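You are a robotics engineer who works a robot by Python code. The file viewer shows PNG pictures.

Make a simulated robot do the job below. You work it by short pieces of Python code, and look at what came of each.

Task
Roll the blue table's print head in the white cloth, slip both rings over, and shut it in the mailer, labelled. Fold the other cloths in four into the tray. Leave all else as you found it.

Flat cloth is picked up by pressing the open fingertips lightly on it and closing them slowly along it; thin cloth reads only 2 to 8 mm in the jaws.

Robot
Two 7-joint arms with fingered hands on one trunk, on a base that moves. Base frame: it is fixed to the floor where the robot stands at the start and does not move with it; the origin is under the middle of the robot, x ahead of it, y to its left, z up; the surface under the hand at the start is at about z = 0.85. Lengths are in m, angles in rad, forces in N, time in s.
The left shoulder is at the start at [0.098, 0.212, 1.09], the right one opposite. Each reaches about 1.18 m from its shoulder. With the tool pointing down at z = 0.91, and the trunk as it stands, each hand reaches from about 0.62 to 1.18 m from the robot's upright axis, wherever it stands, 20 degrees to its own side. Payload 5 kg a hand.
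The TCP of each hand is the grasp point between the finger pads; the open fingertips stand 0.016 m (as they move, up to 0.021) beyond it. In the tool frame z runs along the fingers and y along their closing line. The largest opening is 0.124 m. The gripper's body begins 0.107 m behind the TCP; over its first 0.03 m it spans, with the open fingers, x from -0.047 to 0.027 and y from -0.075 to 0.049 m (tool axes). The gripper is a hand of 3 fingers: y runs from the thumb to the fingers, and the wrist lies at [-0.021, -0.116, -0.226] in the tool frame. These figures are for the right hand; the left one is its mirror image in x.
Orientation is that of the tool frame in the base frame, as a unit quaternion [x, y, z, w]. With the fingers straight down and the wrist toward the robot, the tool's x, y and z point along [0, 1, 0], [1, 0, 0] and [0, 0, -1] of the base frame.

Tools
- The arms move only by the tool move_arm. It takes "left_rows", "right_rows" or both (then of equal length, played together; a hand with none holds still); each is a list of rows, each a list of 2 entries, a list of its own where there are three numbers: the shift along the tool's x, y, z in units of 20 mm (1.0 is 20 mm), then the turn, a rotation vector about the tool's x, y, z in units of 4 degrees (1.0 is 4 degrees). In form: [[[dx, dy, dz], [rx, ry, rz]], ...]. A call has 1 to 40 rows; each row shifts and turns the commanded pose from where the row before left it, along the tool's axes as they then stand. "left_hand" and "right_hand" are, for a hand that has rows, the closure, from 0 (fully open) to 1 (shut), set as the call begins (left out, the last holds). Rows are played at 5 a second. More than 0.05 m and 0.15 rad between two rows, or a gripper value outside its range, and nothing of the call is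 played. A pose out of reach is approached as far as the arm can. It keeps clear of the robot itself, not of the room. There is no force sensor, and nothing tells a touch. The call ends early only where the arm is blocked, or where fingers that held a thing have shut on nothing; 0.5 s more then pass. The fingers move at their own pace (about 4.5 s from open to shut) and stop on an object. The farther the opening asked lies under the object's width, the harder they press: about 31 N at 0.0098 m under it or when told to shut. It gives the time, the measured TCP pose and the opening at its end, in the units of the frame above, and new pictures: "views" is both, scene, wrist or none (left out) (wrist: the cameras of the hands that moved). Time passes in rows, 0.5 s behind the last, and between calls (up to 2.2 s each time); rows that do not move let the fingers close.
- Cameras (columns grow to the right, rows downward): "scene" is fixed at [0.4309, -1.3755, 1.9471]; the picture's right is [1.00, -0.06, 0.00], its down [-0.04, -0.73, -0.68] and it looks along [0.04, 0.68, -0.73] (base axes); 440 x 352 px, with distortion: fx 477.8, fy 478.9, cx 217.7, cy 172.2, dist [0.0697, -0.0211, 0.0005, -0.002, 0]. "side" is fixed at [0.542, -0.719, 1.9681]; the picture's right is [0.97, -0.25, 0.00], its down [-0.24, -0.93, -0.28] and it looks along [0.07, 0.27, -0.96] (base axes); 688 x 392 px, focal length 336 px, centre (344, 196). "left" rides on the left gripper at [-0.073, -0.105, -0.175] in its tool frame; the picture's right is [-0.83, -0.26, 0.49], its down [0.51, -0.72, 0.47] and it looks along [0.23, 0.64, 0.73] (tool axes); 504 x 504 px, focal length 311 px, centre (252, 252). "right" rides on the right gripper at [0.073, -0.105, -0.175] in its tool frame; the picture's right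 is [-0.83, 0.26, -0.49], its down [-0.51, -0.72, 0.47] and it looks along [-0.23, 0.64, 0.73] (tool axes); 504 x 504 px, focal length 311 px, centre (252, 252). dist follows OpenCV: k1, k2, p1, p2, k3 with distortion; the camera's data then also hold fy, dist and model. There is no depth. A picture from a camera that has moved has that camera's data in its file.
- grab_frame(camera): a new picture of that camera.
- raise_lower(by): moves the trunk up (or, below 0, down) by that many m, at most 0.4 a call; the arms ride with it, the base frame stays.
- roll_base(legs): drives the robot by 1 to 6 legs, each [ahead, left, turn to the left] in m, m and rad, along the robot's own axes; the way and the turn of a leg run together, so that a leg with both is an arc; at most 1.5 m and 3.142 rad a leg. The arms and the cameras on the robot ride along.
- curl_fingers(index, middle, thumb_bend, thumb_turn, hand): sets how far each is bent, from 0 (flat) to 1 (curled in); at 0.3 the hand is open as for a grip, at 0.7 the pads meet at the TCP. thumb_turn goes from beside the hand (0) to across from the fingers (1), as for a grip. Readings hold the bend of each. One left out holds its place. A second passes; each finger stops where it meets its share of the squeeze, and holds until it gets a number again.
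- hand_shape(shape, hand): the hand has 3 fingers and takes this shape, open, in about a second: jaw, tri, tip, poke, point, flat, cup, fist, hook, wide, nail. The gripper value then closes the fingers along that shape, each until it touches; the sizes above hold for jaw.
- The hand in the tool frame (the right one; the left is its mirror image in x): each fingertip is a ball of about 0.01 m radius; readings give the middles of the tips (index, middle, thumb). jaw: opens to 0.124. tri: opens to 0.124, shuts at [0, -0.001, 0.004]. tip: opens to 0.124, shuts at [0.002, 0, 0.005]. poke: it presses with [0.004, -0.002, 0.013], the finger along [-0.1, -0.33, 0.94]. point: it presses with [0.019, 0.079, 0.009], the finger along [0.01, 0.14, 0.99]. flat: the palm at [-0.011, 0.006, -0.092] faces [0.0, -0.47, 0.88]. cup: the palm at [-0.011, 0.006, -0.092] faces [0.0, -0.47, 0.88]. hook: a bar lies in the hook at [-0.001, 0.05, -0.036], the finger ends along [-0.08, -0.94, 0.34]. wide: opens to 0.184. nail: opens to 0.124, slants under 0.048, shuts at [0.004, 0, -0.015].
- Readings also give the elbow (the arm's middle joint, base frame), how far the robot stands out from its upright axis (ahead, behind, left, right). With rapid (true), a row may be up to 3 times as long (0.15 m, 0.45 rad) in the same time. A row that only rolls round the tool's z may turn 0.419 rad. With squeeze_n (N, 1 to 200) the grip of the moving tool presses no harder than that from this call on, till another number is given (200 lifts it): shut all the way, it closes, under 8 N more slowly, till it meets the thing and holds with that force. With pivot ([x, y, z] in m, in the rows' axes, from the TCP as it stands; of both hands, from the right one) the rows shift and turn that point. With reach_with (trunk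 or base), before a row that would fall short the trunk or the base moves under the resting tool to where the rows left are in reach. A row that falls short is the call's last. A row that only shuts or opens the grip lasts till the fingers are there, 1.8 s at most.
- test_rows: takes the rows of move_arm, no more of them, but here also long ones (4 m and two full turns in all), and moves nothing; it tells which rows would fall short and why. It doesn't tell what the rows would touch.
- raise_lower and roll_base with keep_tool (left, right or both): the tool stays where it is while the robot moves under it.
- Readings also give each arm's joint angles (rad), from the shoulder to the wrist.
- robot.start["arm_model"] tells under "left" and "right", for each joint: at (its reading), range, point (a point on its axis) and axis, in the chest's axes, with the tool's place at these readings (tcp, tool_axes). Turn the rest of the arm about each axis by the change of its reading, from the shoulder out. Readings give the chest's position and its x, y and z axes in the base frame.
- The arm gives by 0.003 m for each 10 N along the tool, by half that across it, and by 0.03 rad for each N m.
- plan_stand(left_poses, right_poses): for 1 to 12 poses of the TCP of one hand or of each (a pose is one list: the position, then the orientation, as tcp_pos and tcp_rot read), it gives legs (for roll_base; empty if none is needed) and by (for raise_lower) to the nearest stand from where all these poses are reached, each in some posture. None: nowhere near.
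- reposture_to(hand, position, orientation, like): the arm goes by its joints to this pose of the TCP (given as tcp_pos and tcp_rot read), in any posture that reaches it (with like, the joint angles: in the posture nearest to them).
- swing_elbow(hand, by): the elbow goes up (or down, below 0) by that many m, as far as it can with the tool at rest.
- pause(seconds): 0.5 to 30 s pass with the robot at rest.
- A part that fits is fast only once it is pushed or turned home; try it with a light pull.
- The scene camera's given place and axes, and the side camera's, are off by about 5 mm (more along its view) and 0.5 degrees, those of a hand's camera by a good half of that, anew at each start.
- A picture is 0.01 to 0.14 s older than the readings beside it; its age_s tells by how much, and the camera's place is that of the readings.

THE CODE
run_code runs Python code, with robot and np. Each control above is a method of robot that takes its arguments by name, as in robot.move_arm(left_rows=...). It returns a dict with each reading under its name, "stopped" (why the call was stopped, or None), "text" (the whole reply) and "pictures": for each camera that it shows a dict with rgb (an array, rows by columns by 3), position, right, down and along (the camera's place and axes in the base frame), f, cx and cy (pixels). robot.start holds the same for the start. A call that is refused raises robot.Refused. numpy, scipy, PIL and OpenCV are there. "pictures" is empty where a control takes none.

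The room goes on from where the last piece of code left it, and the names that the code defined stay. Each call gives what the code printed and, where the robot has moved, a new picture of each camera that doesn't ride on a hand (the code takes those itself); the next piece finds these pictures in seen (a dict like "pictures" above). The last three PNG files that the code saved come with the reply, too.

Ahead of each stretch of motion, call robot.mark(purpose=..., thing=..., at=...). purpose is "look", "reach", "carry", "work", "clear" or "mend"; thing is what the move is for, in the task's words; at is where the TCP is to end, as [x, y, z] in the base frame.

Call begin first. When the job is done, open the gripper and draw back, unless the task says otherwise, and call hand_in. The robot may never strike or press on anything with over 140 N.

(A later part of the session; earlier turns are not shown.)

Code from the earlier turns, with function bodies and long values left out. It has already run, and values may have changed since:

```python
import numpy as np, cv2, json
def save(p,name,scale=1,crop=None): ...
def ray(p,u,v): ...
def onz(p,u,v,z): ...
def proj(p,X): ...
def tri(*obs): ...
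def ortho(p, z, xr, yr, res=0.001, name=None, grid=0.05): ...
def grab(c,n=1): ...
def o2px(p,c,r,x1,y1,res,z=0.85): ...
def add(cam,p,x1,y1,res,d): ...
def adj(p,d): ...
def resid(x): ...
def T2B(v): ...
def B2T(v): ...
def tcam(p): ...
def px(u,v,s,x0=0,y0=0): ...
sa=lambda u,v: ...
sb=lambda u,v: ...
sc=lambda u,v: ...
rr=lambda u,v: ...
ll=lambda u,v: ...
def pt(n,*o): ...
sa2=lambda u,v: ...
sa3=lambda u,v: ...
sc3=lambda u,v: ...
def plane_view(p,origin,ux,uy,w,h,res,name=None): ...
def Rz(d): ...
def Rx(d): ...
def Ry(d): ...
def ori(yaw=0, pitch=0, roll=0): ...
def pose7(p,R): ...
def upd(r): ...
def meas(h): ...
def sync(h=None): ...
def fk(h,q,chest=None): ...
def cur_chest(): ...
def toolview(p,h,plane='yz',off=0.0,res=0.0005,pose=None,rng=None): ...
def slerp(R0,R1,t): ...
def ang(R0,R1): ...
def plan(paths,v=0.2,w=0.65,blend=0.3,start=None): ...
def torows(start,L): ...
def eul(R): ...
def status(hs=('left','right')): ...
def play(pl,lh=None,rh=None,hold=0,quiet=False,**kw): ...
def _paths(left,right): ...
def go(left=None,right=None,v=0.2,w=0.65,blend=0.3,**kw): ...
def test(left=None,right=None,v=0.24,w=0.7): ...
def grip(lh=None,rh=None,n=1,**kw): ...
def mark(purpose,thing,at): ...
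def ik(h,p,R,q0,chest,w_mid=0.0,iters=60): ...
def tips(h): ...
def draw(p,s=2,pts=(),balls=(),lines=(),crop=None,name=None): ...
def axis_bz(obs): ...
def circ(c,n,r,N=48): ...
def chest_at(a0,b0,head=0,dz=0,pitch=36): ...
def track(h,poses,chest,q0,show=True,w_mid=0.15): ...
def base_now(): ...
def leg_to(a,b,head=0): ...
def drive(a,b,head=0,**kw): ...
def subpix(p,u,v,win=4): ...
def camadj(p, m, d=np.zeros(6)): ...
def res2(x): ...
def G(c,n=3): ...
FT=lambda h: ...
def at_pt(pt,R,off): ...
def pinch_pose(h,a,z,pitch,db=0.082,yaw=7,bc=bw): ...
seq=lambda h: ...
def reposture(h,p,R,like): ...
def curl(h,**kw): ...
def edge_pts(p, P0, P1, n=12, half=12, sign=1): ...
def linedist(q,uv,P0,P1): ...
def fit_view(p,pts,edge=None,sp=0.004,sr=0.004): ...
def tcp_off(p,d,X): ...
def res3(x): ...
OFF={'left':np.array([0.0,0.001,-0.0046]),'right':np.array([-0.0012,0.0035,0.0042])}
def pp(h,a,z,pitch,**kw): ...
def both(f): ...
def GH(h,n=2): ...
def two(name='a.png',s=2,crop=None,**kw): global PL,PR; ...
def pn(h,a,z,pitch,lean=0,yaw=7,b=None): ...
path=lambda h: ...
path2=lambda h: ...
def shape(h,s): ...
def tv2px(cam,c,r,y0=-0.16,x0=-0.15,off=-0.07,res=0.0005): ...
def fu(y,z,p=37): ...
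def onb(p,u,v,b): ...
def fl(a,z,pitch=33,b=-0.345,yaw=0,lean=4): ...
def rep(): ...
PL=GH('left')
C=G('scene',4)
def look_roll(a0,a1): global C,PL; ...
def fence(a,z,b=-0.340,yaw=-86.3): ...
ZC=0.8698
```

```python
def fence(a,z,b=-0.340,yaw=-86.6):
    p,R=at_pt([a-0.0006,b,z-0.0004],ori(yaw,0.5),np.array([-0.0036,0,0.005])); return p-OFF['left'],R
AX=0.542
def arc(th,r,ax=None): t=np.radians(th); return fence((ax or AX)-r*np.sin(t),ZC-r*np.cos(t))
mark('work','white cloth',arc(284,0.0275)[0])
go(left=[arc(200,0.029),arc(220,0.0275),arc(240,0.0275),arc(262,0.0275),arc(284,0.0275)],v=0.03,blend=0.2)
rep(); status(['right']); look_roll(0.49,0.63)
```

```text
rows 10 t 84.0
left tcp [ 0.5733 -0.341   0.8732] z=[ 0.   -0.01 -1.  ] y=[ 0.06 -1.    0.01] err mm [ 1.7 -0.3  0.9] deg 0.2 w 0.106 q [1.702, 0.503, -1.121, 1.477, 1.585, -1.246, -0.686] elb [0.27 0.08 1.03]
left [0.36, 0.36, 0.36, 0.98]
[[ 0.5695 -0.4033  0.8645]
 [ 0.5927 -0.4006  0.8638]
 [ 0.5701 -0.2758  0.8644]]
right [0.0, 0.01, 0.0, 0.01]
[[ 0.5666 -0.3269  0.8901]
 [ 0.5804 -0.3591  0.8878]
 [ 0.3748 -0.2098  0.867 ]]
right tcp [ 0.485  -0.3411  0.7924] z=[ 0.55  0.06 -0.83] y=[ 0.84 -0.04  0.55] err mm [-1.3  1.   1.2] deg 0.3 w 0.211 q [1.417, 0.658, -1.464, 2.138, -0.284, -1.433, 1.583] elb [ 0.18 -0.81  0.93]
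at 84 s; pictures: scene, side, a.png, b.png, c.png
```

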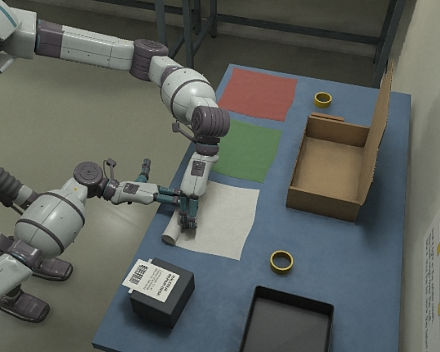

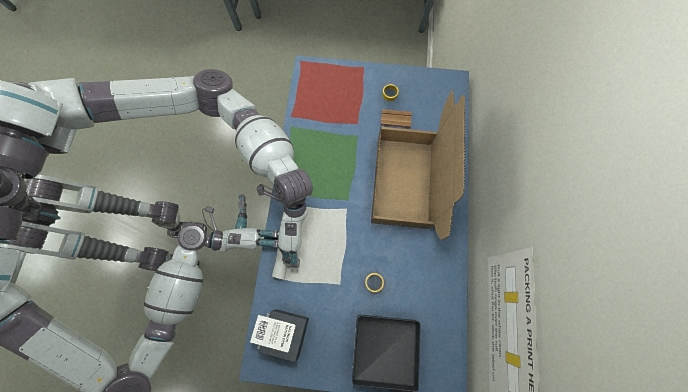

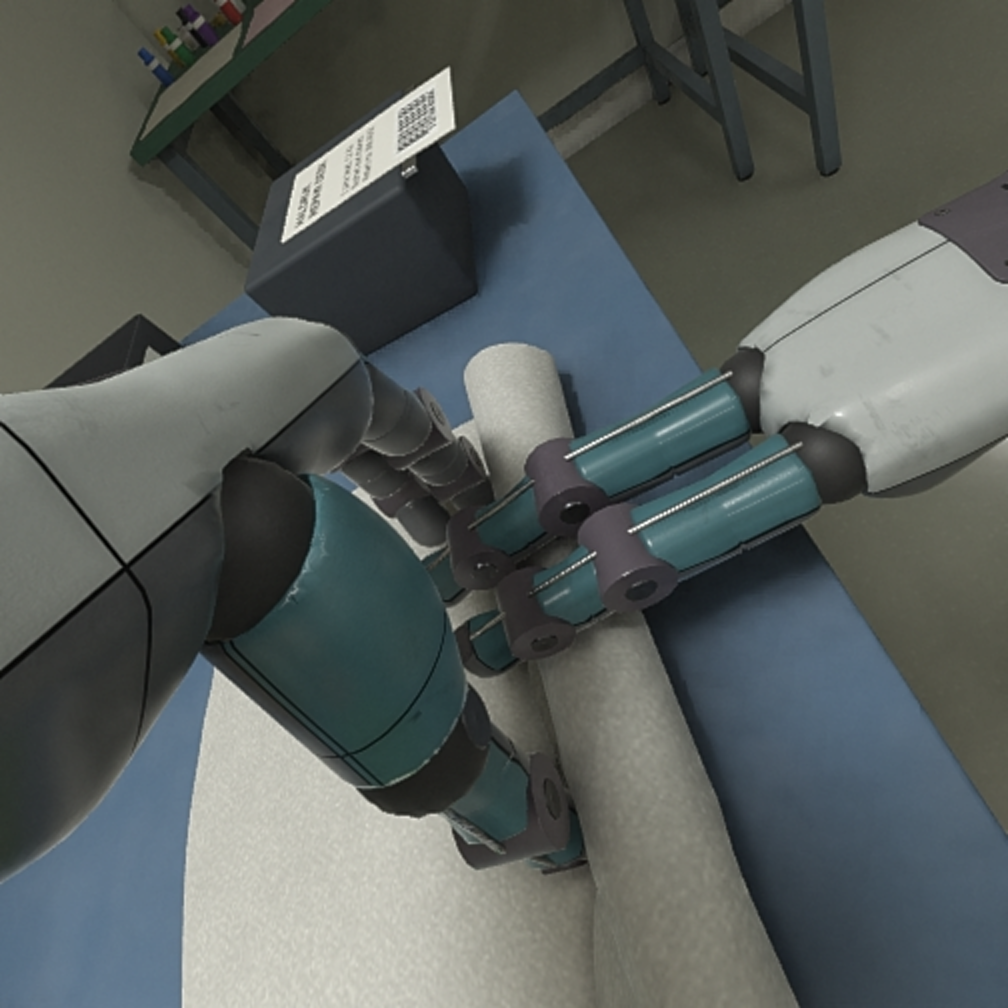

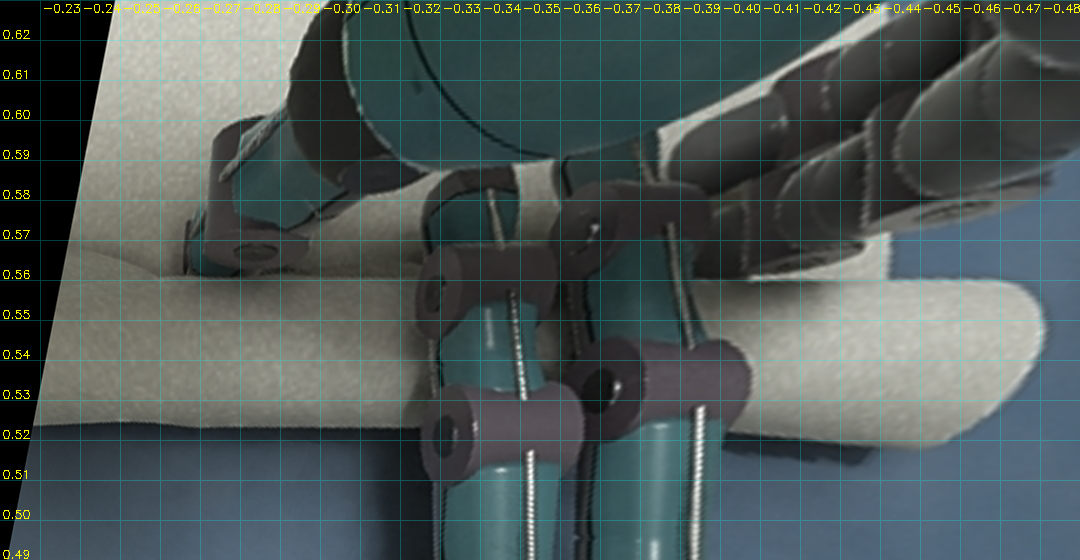

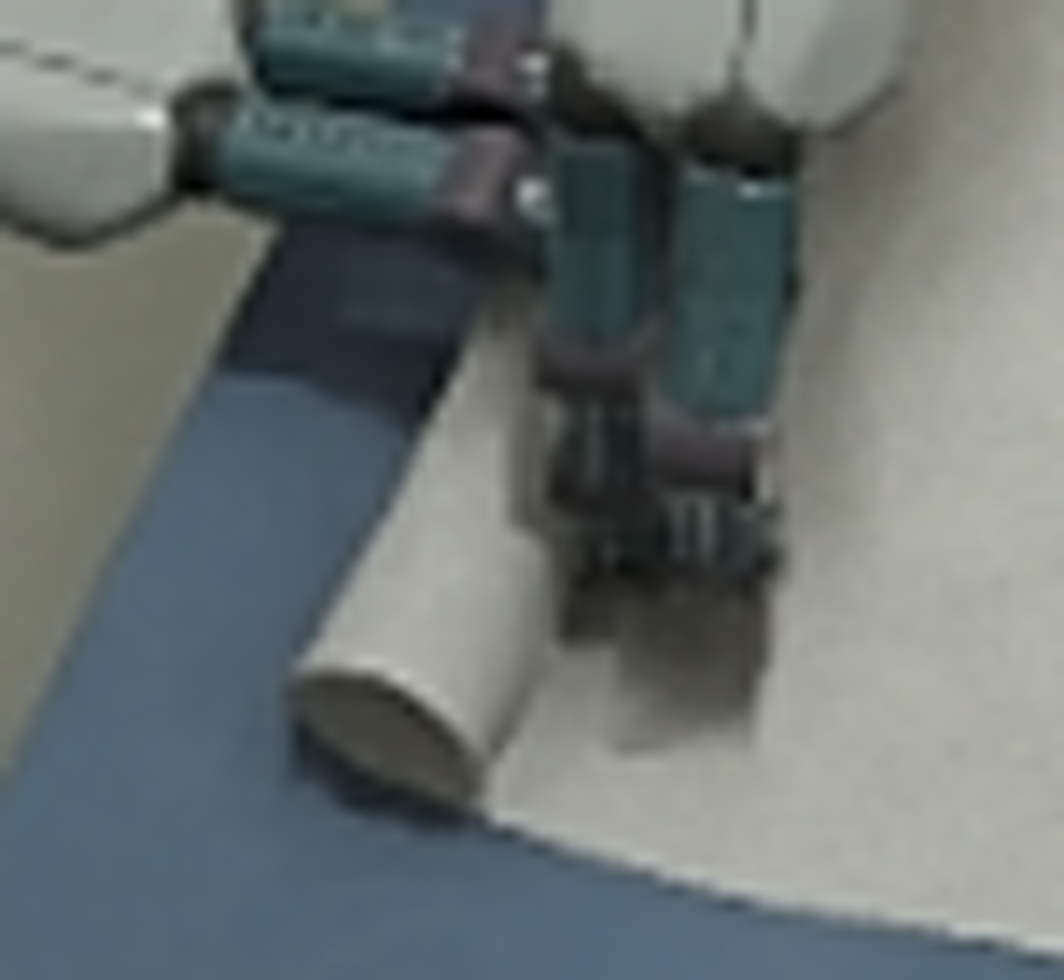

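```python
go(left=[fence(0.5700,0.8635),fence(0.5815,0.8635)],right=[fl(0.569,0.8855),fl(0.594,0.8835)],v=0.025,blend=0.2)
rep(); look_roll(0.50,0.64)
```

```text
rows 7 t 85.8
left tcp [ 0.5854 -0.3414  0.8723] z=[ 0.   -0.01 -1.  ] y=[ 0.06 -1.    0.01] err mm [ 0.9 -0.6 -0.4] deg 0.2 w 0.1058 q [1.716, 0.487, -1.129, 1.435, 1.597, -1.244, -0.712] elb [0.28 0.08 1.03]
right tcp [ 0.5112 -0.3408  0.7908] z=[ 0.55  0.06 -0.83] y=[ 0.83 -0.04  0.55] err mm [-1.   1.4  2.1] deg 0.4 w 0.2096 q [1.428, 0.646, -1.443, 2.08, -0.267, -1.388, 1.58] elb [ 0.19 -0.8   0.93]
left [0.36, 0.36, 0.36, 0.98]
[[ 0.5817 -0.4036  0.8638]
 [ 0.6048 -0.4009  0.863 ]
 [ 0.5806 -0.2765  0.863 ]]
right [0.02, 0.01, 0.0, 0.01]
[[ 0.592  -0.3275  0.8843]
 [ 0.6064 -0.3592  0.8863]
 [ 0.4012 -0.2094  0.8655]]
at 86 s; pictures: scene, side, a.png, b.png, c.png
```

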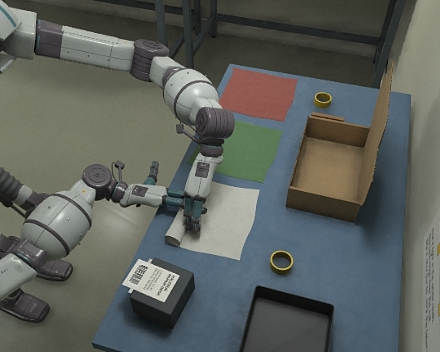

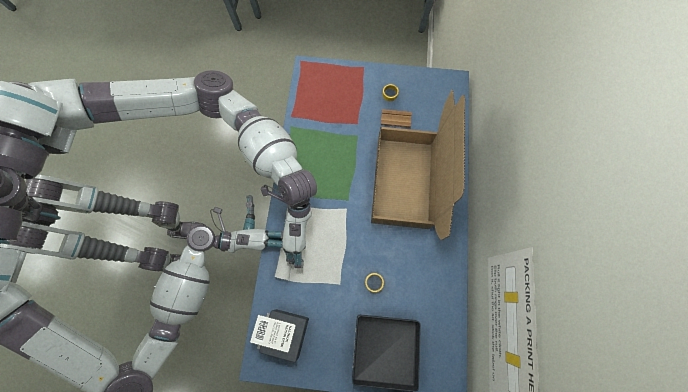

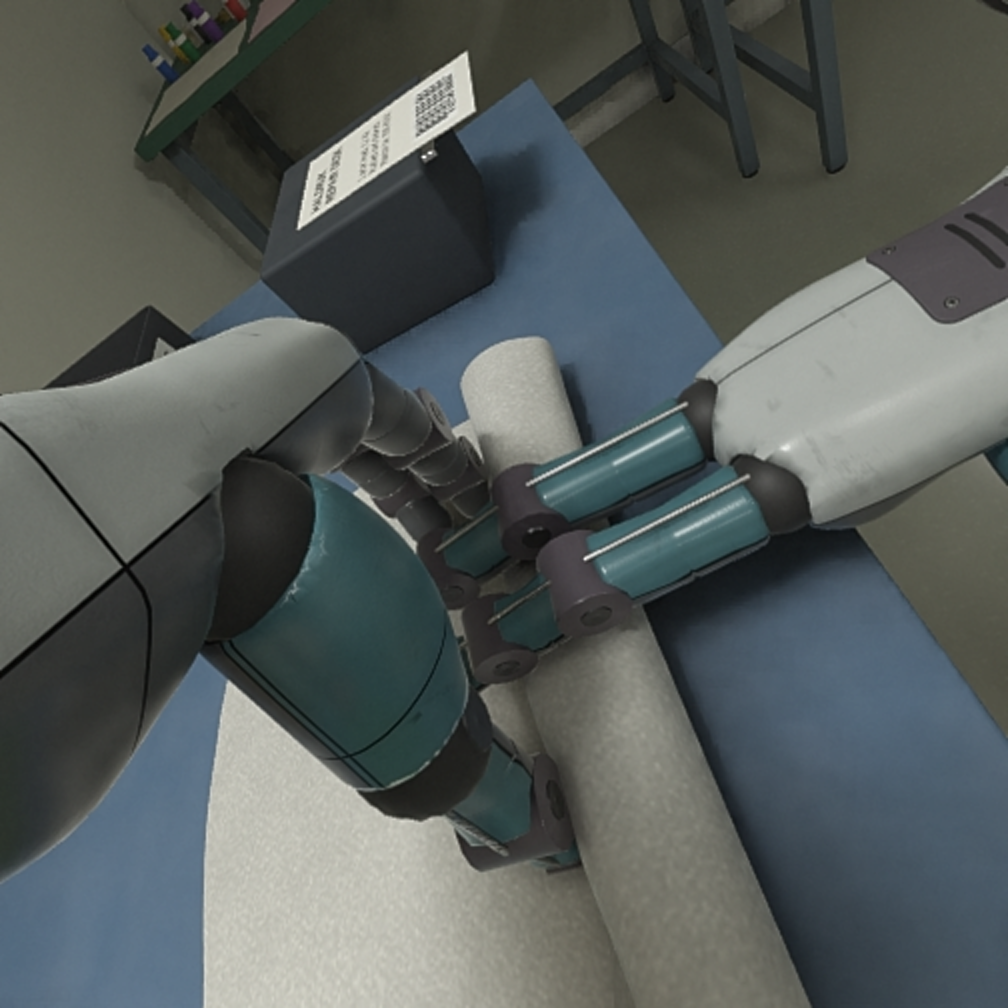

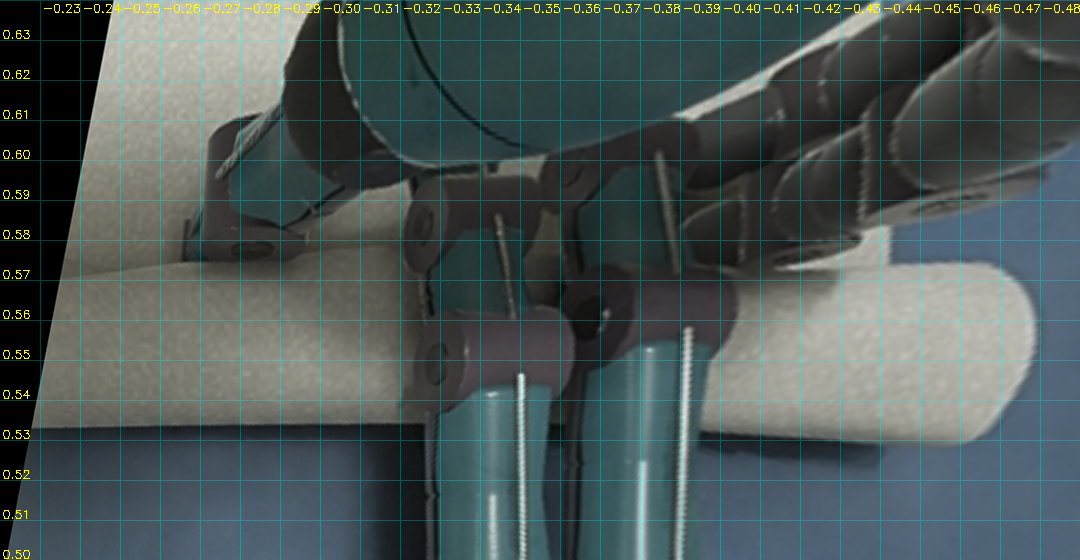

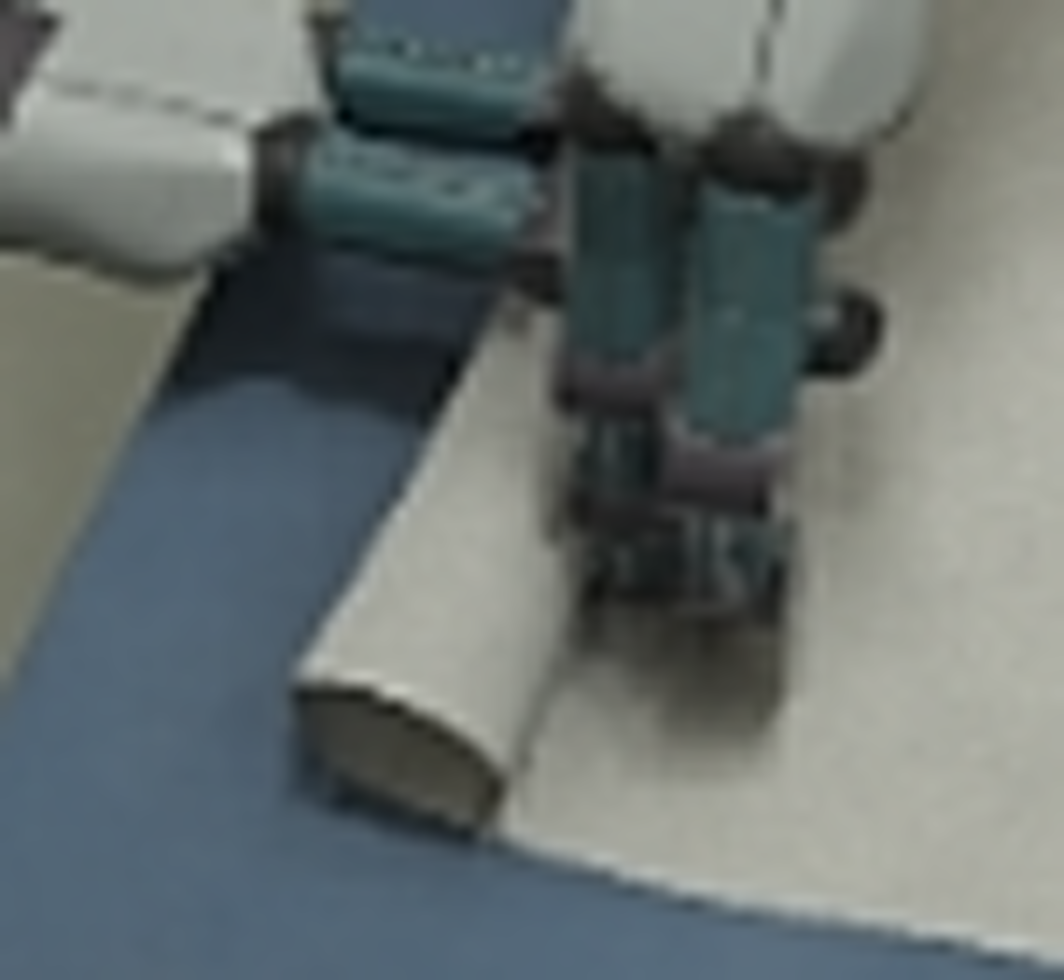

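```python
go(left=[fence(0.5985,0.8642)],right=[fl(0.628,0.8815)],v=0.03,blend=0.2)
rep(); look_roll(0.52,0.66)
```

```text
rows 7 t 88.0
left tcp [ 0.6023 -0.3412  0.8743] z=[ 0.01 -0.01 -1.  ] y=[ 0.06 -1.    0.01] err mm [ 0.8 -0.4  0.9] deg 0.3 w 0.1048 q [1.728, 0.461, -1.122, 1.372, 1.604, -1.255, -0.747] elb [0.29 0.07 1.03]
right tcp [ 0.5449 -0.3409  0.7915] z=[ 0.55  0.06 -0.83] y=[ 0.83 -0.04  0.55] err mm [-1.4  1.2  4.8] deg 0.6 w 0.2108 q [1.452, 0.628, -1.429, 2.007, -0.239, -1.33, 1.574] elb [ 0.2  -0.79  0.94]
left [0.36, 0.36, 0.37, 0.98]
[[ 0.5986 -0.4034  0.8657]
 [ 0.6217 -0.4007  0.865 ]
 [ 0.5981 -0.2771  0.865 ]]
right [0.01, 0.01, 0.0, 0.01]
[[ 0.6264 -0.3282  0.8859]
 [ 0.6398 -0.3591  0.8872]
 [ 0.4343 -0.2098  0.8658]]
at 88 s; pictures: scene, side, a.png, b.png, c.png
```

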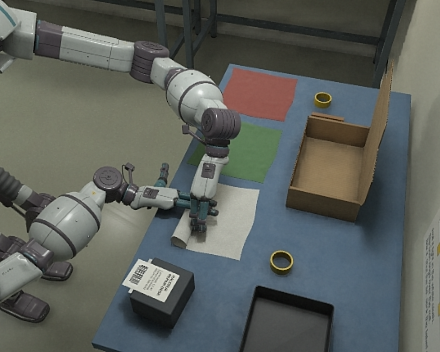

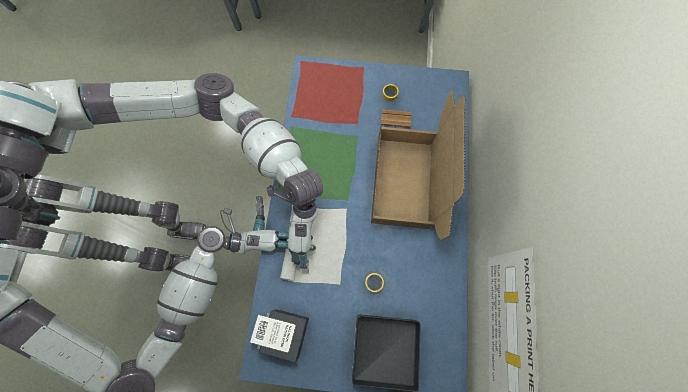

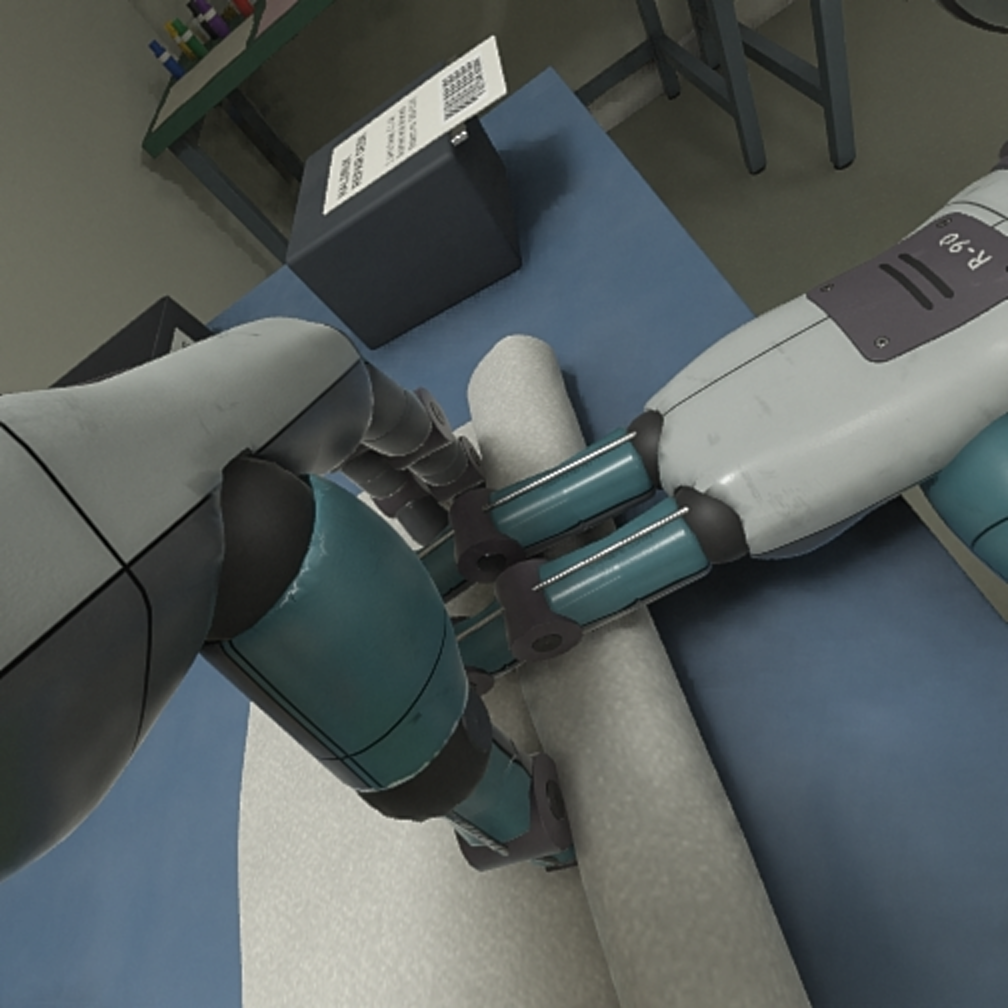

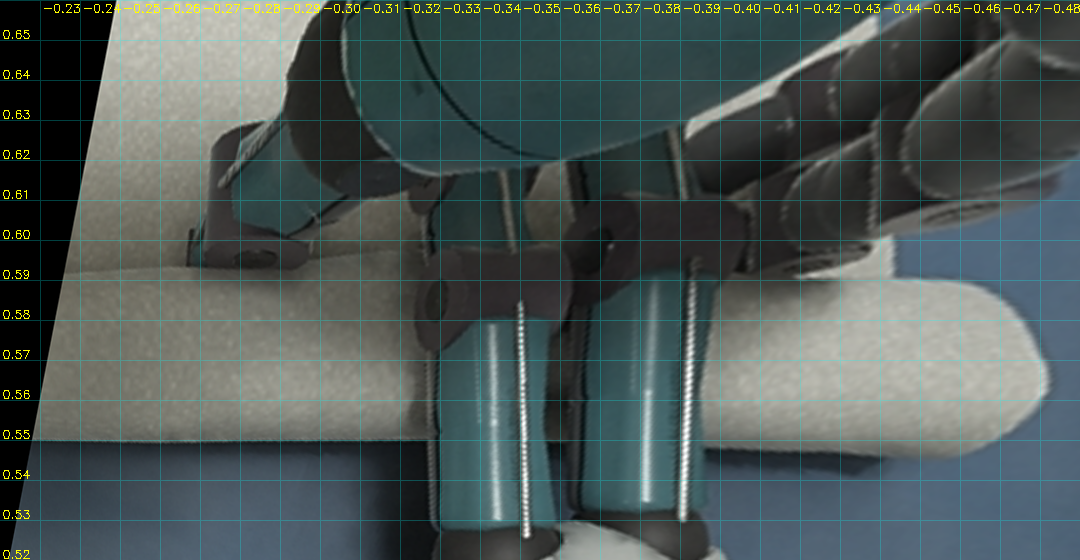

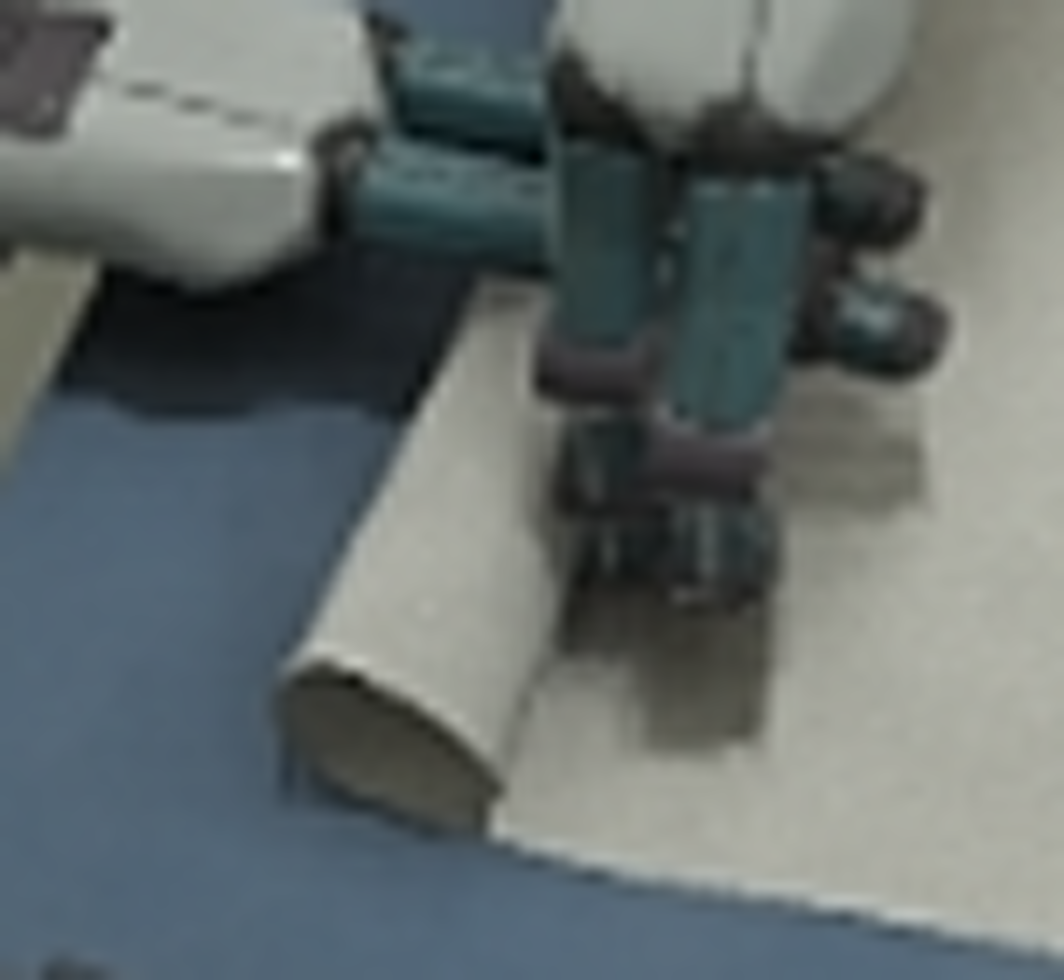

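```python
go(left=[fence(0.625,0.875),fence(0.66,0.93,-0.30)],right=[fl(0.650,0.8830),fl(0.684,0.8825)],v=0.07,blend=0.3)
rep(); look_roll(0.54,0.68)
S=G('side',4); ortho(S,0.868,(0.5,0.8),(-0.52,-0.16),0.0005,'d.png',grid=0.02)
```

```text
rows 10 t 90.6
left tcp [ 0.6634 -0.3005  0.9399] z=[ 0.01 -0.01 -1.  ] y=[ 0.06 -1.    0.01] err mm [0.4 0.2 0.7] deg 0.3 w 0.1048 q [1.834, 0.417, -1.08, 1.157, 1.676, -1.368, -0.874] elb [0.31 0.05 1.08]
right tcp [ 0.6012 -0.3409  0.7913] z=[ 0.55  0.06 -0.84] y=[ 0.84 -0.04  0.54] err mm [-1.   1.3  3.6] deg 0.2 w 0.2108 q [1.499, 0.595, -1.415, 1.876, -0.183, -1.236, 1.564] elb [ 0.21 -0.78  0.95]
left [0.36, 0.36, 0.37, 0.98]
[[ 0.6596 -0.3628  0.9314]
 [ 0.6828 -0.3601  0.9308]
 [ 0.6591 -0.2365  0.9305]]
right [0.02, 0.01, 0.0, 0.01]
[[ 0.6828 -0.3288  0.8842]
 [ 0.6968 -0.3593  0.8863]
 [ 0.4915 -0.2096  0.8666]]
at 91 s; pictures: scene, side, b.png, c.png, d.png
```

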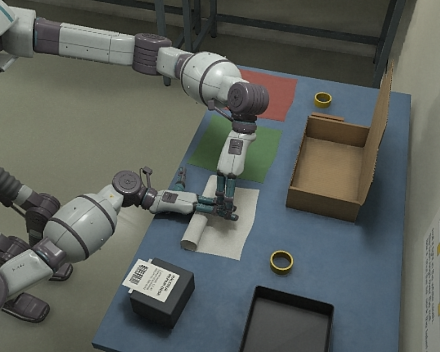

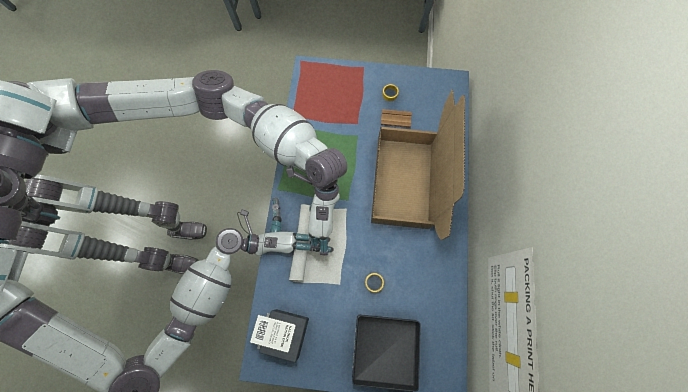

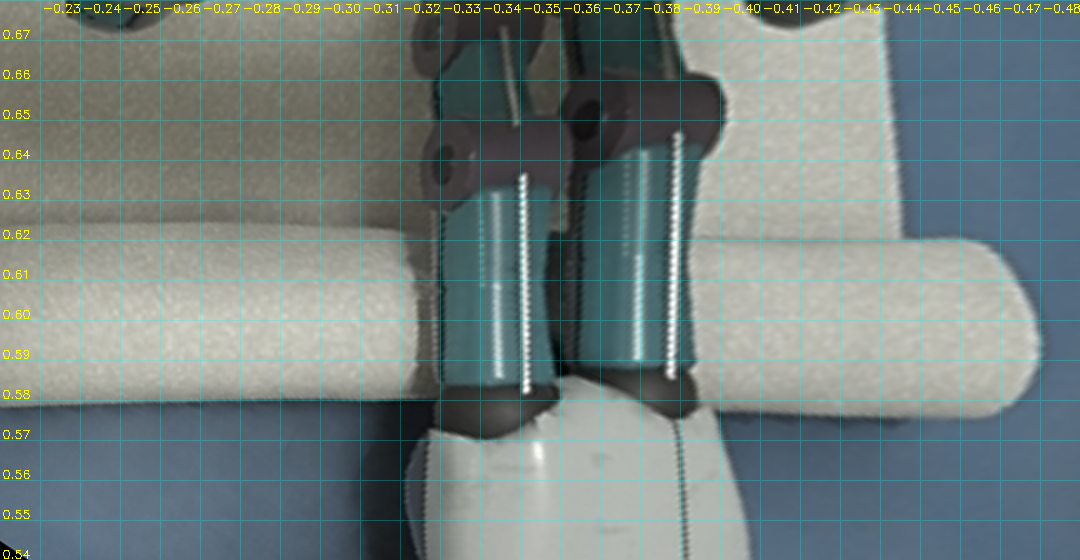

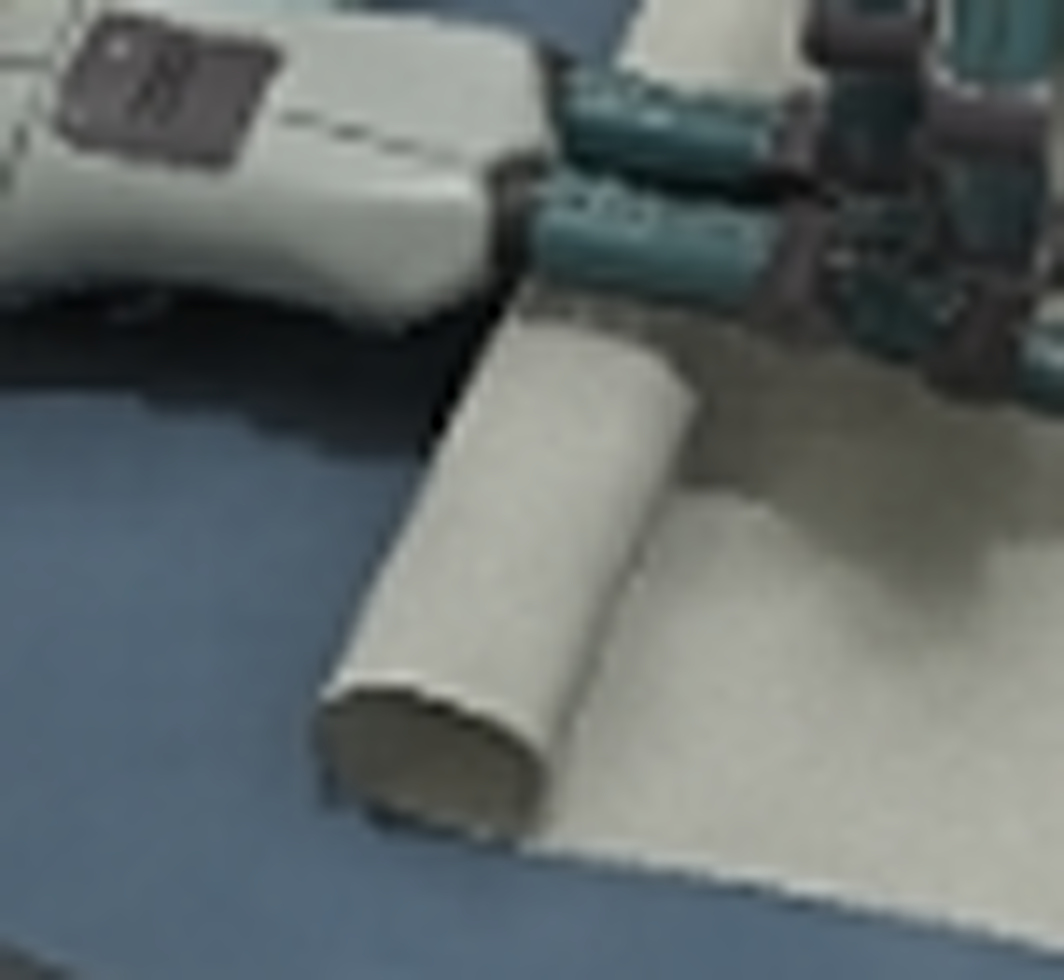

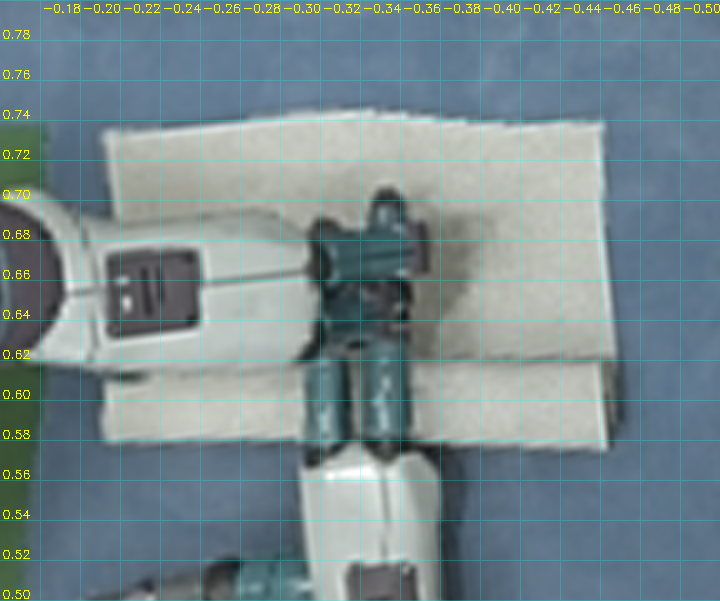

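```python
PROF=[(0,0.889),(12,0.888),(25,0.8855),(41,0.8835),(60,0.8832),(86,0.8828)]
def stroke(ax,d_end,dz,b=-0.345):
    ds=[d for d,z in PROF if d<d_end]+[d_end]
    return [fl(ax+2*d/1000*1.02+0.002,np.interp(d,*zip(*PROF))+dz,b=b) for d in ds]
st=stroke(0.600,82,0.001)
go(left=[fence(0.70,0.96,-0.27,-70),fence(0.73,0.975,-0.24,-55),fence(0.73,0.975,-0.24,-55)],right=[fl(0.680,0.905),fl(0.606,0.908),st[0]],v=[0.08,0.15,0.05],blend=0.3,quiet=True)
go(right=st[1:],v=0.07,blend=0.3)
rep(); 
PL=GH('left'); draw(PL,2,name='a.png')
C=G('scene',6); u,v=proj(C,[0.68,-0.43,0.86]).astype(int); draw(C,14,crop=(u-38,v-45,u+38,v+25),name='c.png')
S=G('side',4); ortho(S,0.868,(0.55,0.82),(-0.52,-0.16),0.0005,'d.png',grid=0.02)
```

```text
rows 14 t 96.2
right tcp [ 0.686  -0.3407  0.7914] z=[ 0.54  0.07 -0.84] y=[ 0.84 -0.04  0.54] err mm [-1.6  1.5  2.3] deg 0.5 w 0.211 q [1.555, 0.524, -1.393, 1.655, -0.126, -1.086, 1.543] elb [ 0.24 -0.75  0.96]
left [0.36, 0.36, 0.37, 0.98]
[[ 0.7628 -0.294   0.9762]
 [ 0.7812 -0.2796  0.9756]
 [ 0.6969 -0.1863  0.9751]]
right [0.0, 0.01, 0.0, 0.01]
[[ 0.768  -0.3278  0.8866]
 [ 0.7819 -0.3594  0.8859]
 [ 0.5762 -0.2099  0.8677]]
at 96 s; pictures: scene, side, a.png, c.png, d.png
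```

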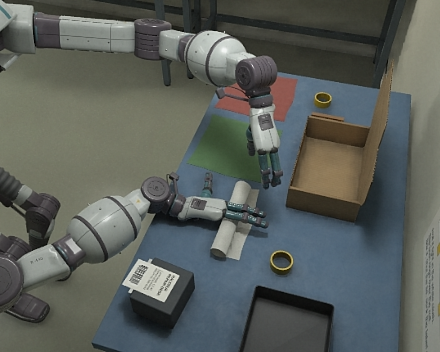

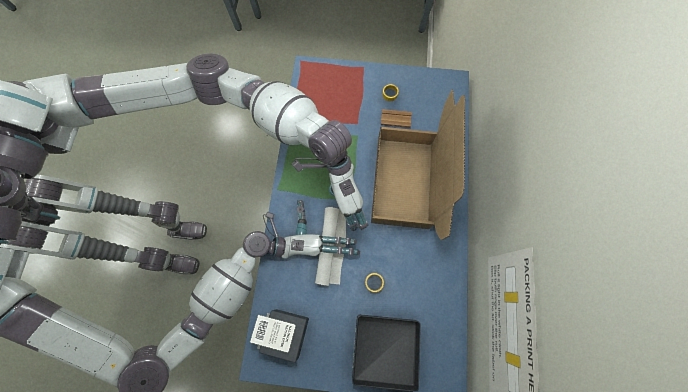

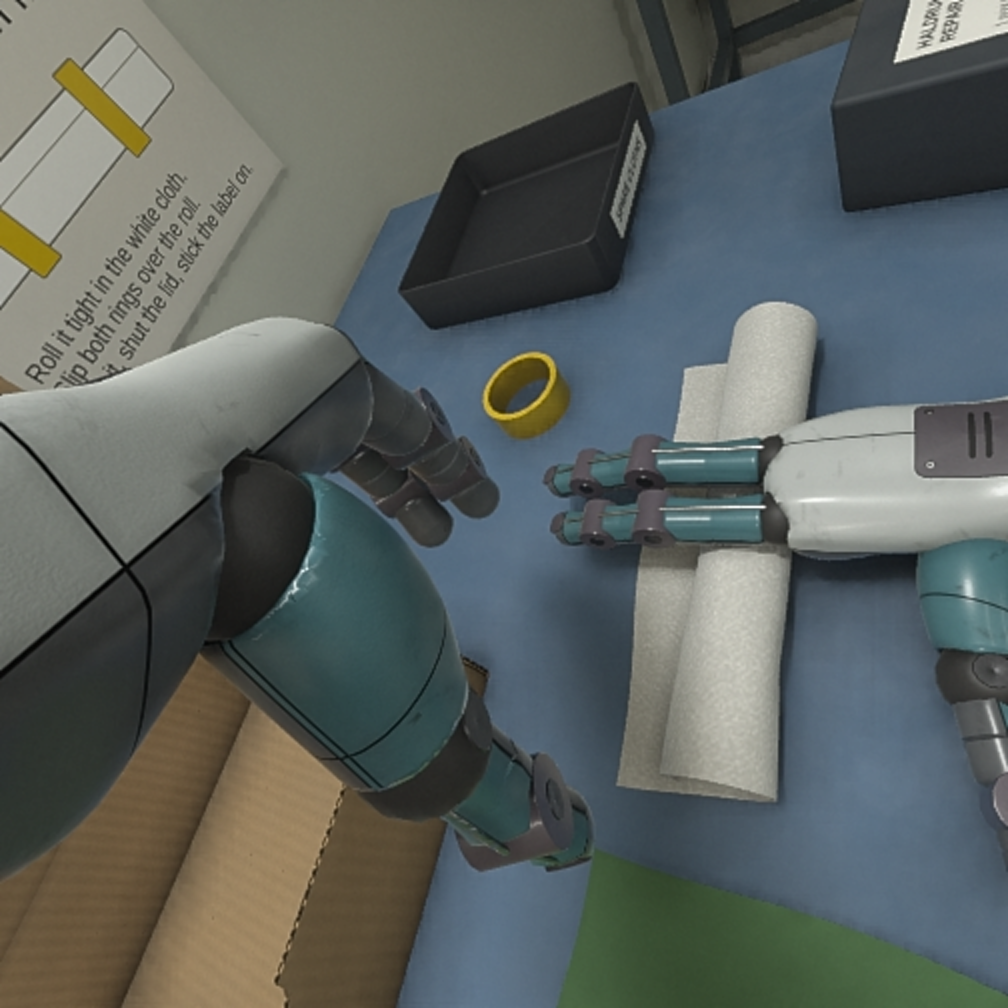

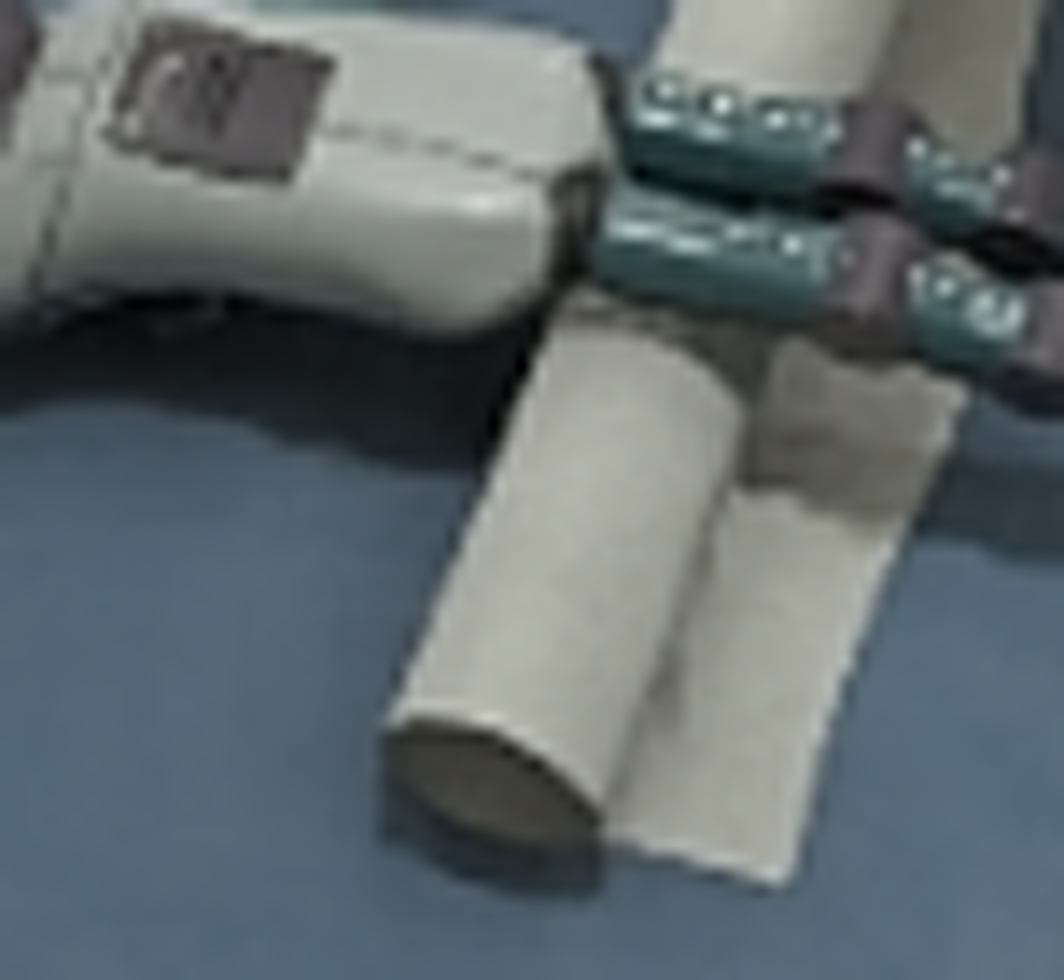

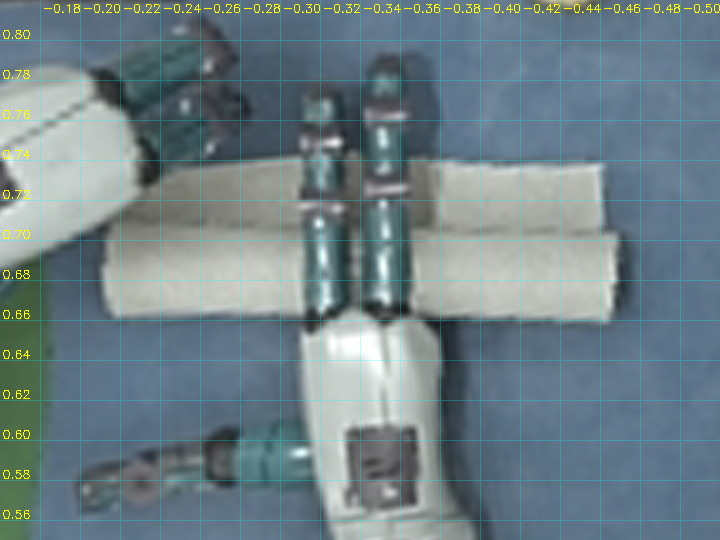

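```python
st=stroke(0.683,72,0.002)
go(right=[fl(0.764,0.906),fl(0.690,0.909),st[0]],v=[0.08,0.15,0.05],blend=0.3,quiet=True)
go(right=st[1:],v=0.07,blend=0.3)
rep(); 
PL=GH('left'); draw(PL,2,name='a.png')
C=G('scene',6); u,v=proj(C,[0.75,-0.43,0.86]).astype(int); draw(C,14,crop=(u-38,v-45,u+38,v+25),name='c.png')
S=G('side',4); ortho(S,0.868,(0.62,0.89),(-0.52,-0.16),0.0005,'d.png',grid=0.02)
```

```text
rows 13 t 101.3
right tcp [ 0.7487 -0.3408  0.7917] z=[ 0.54  0.06 -0.84] y=[ 0.84 -0.04  0.54] err mm [-1.5  1.3  1.5] deg 0.2 w 0.2108 q [1.604, 0.456, -1.391, 1.468, -0.089, -0.97, 1.529] elb [ 0.26 -0.72  0.98]
left [0.36, 0.36, 0.37, 0.98]
[[ 0.7631 -0.294   0.9761]
 [ 0.7815 -0.2796  0.9755]
 [ 0.6971 -0.1863  0.975 ]]
right [0.0, 0.01, 0.0, 0.01]
[[ 0.831  -0.3287  0.8864]
 [ 0.8444 -0.3593  0.8865]
 [ 0.6389 -0.2097  0.8673]]
at 101 s; pictures: scene, side, a.png, c.png, d.png
```

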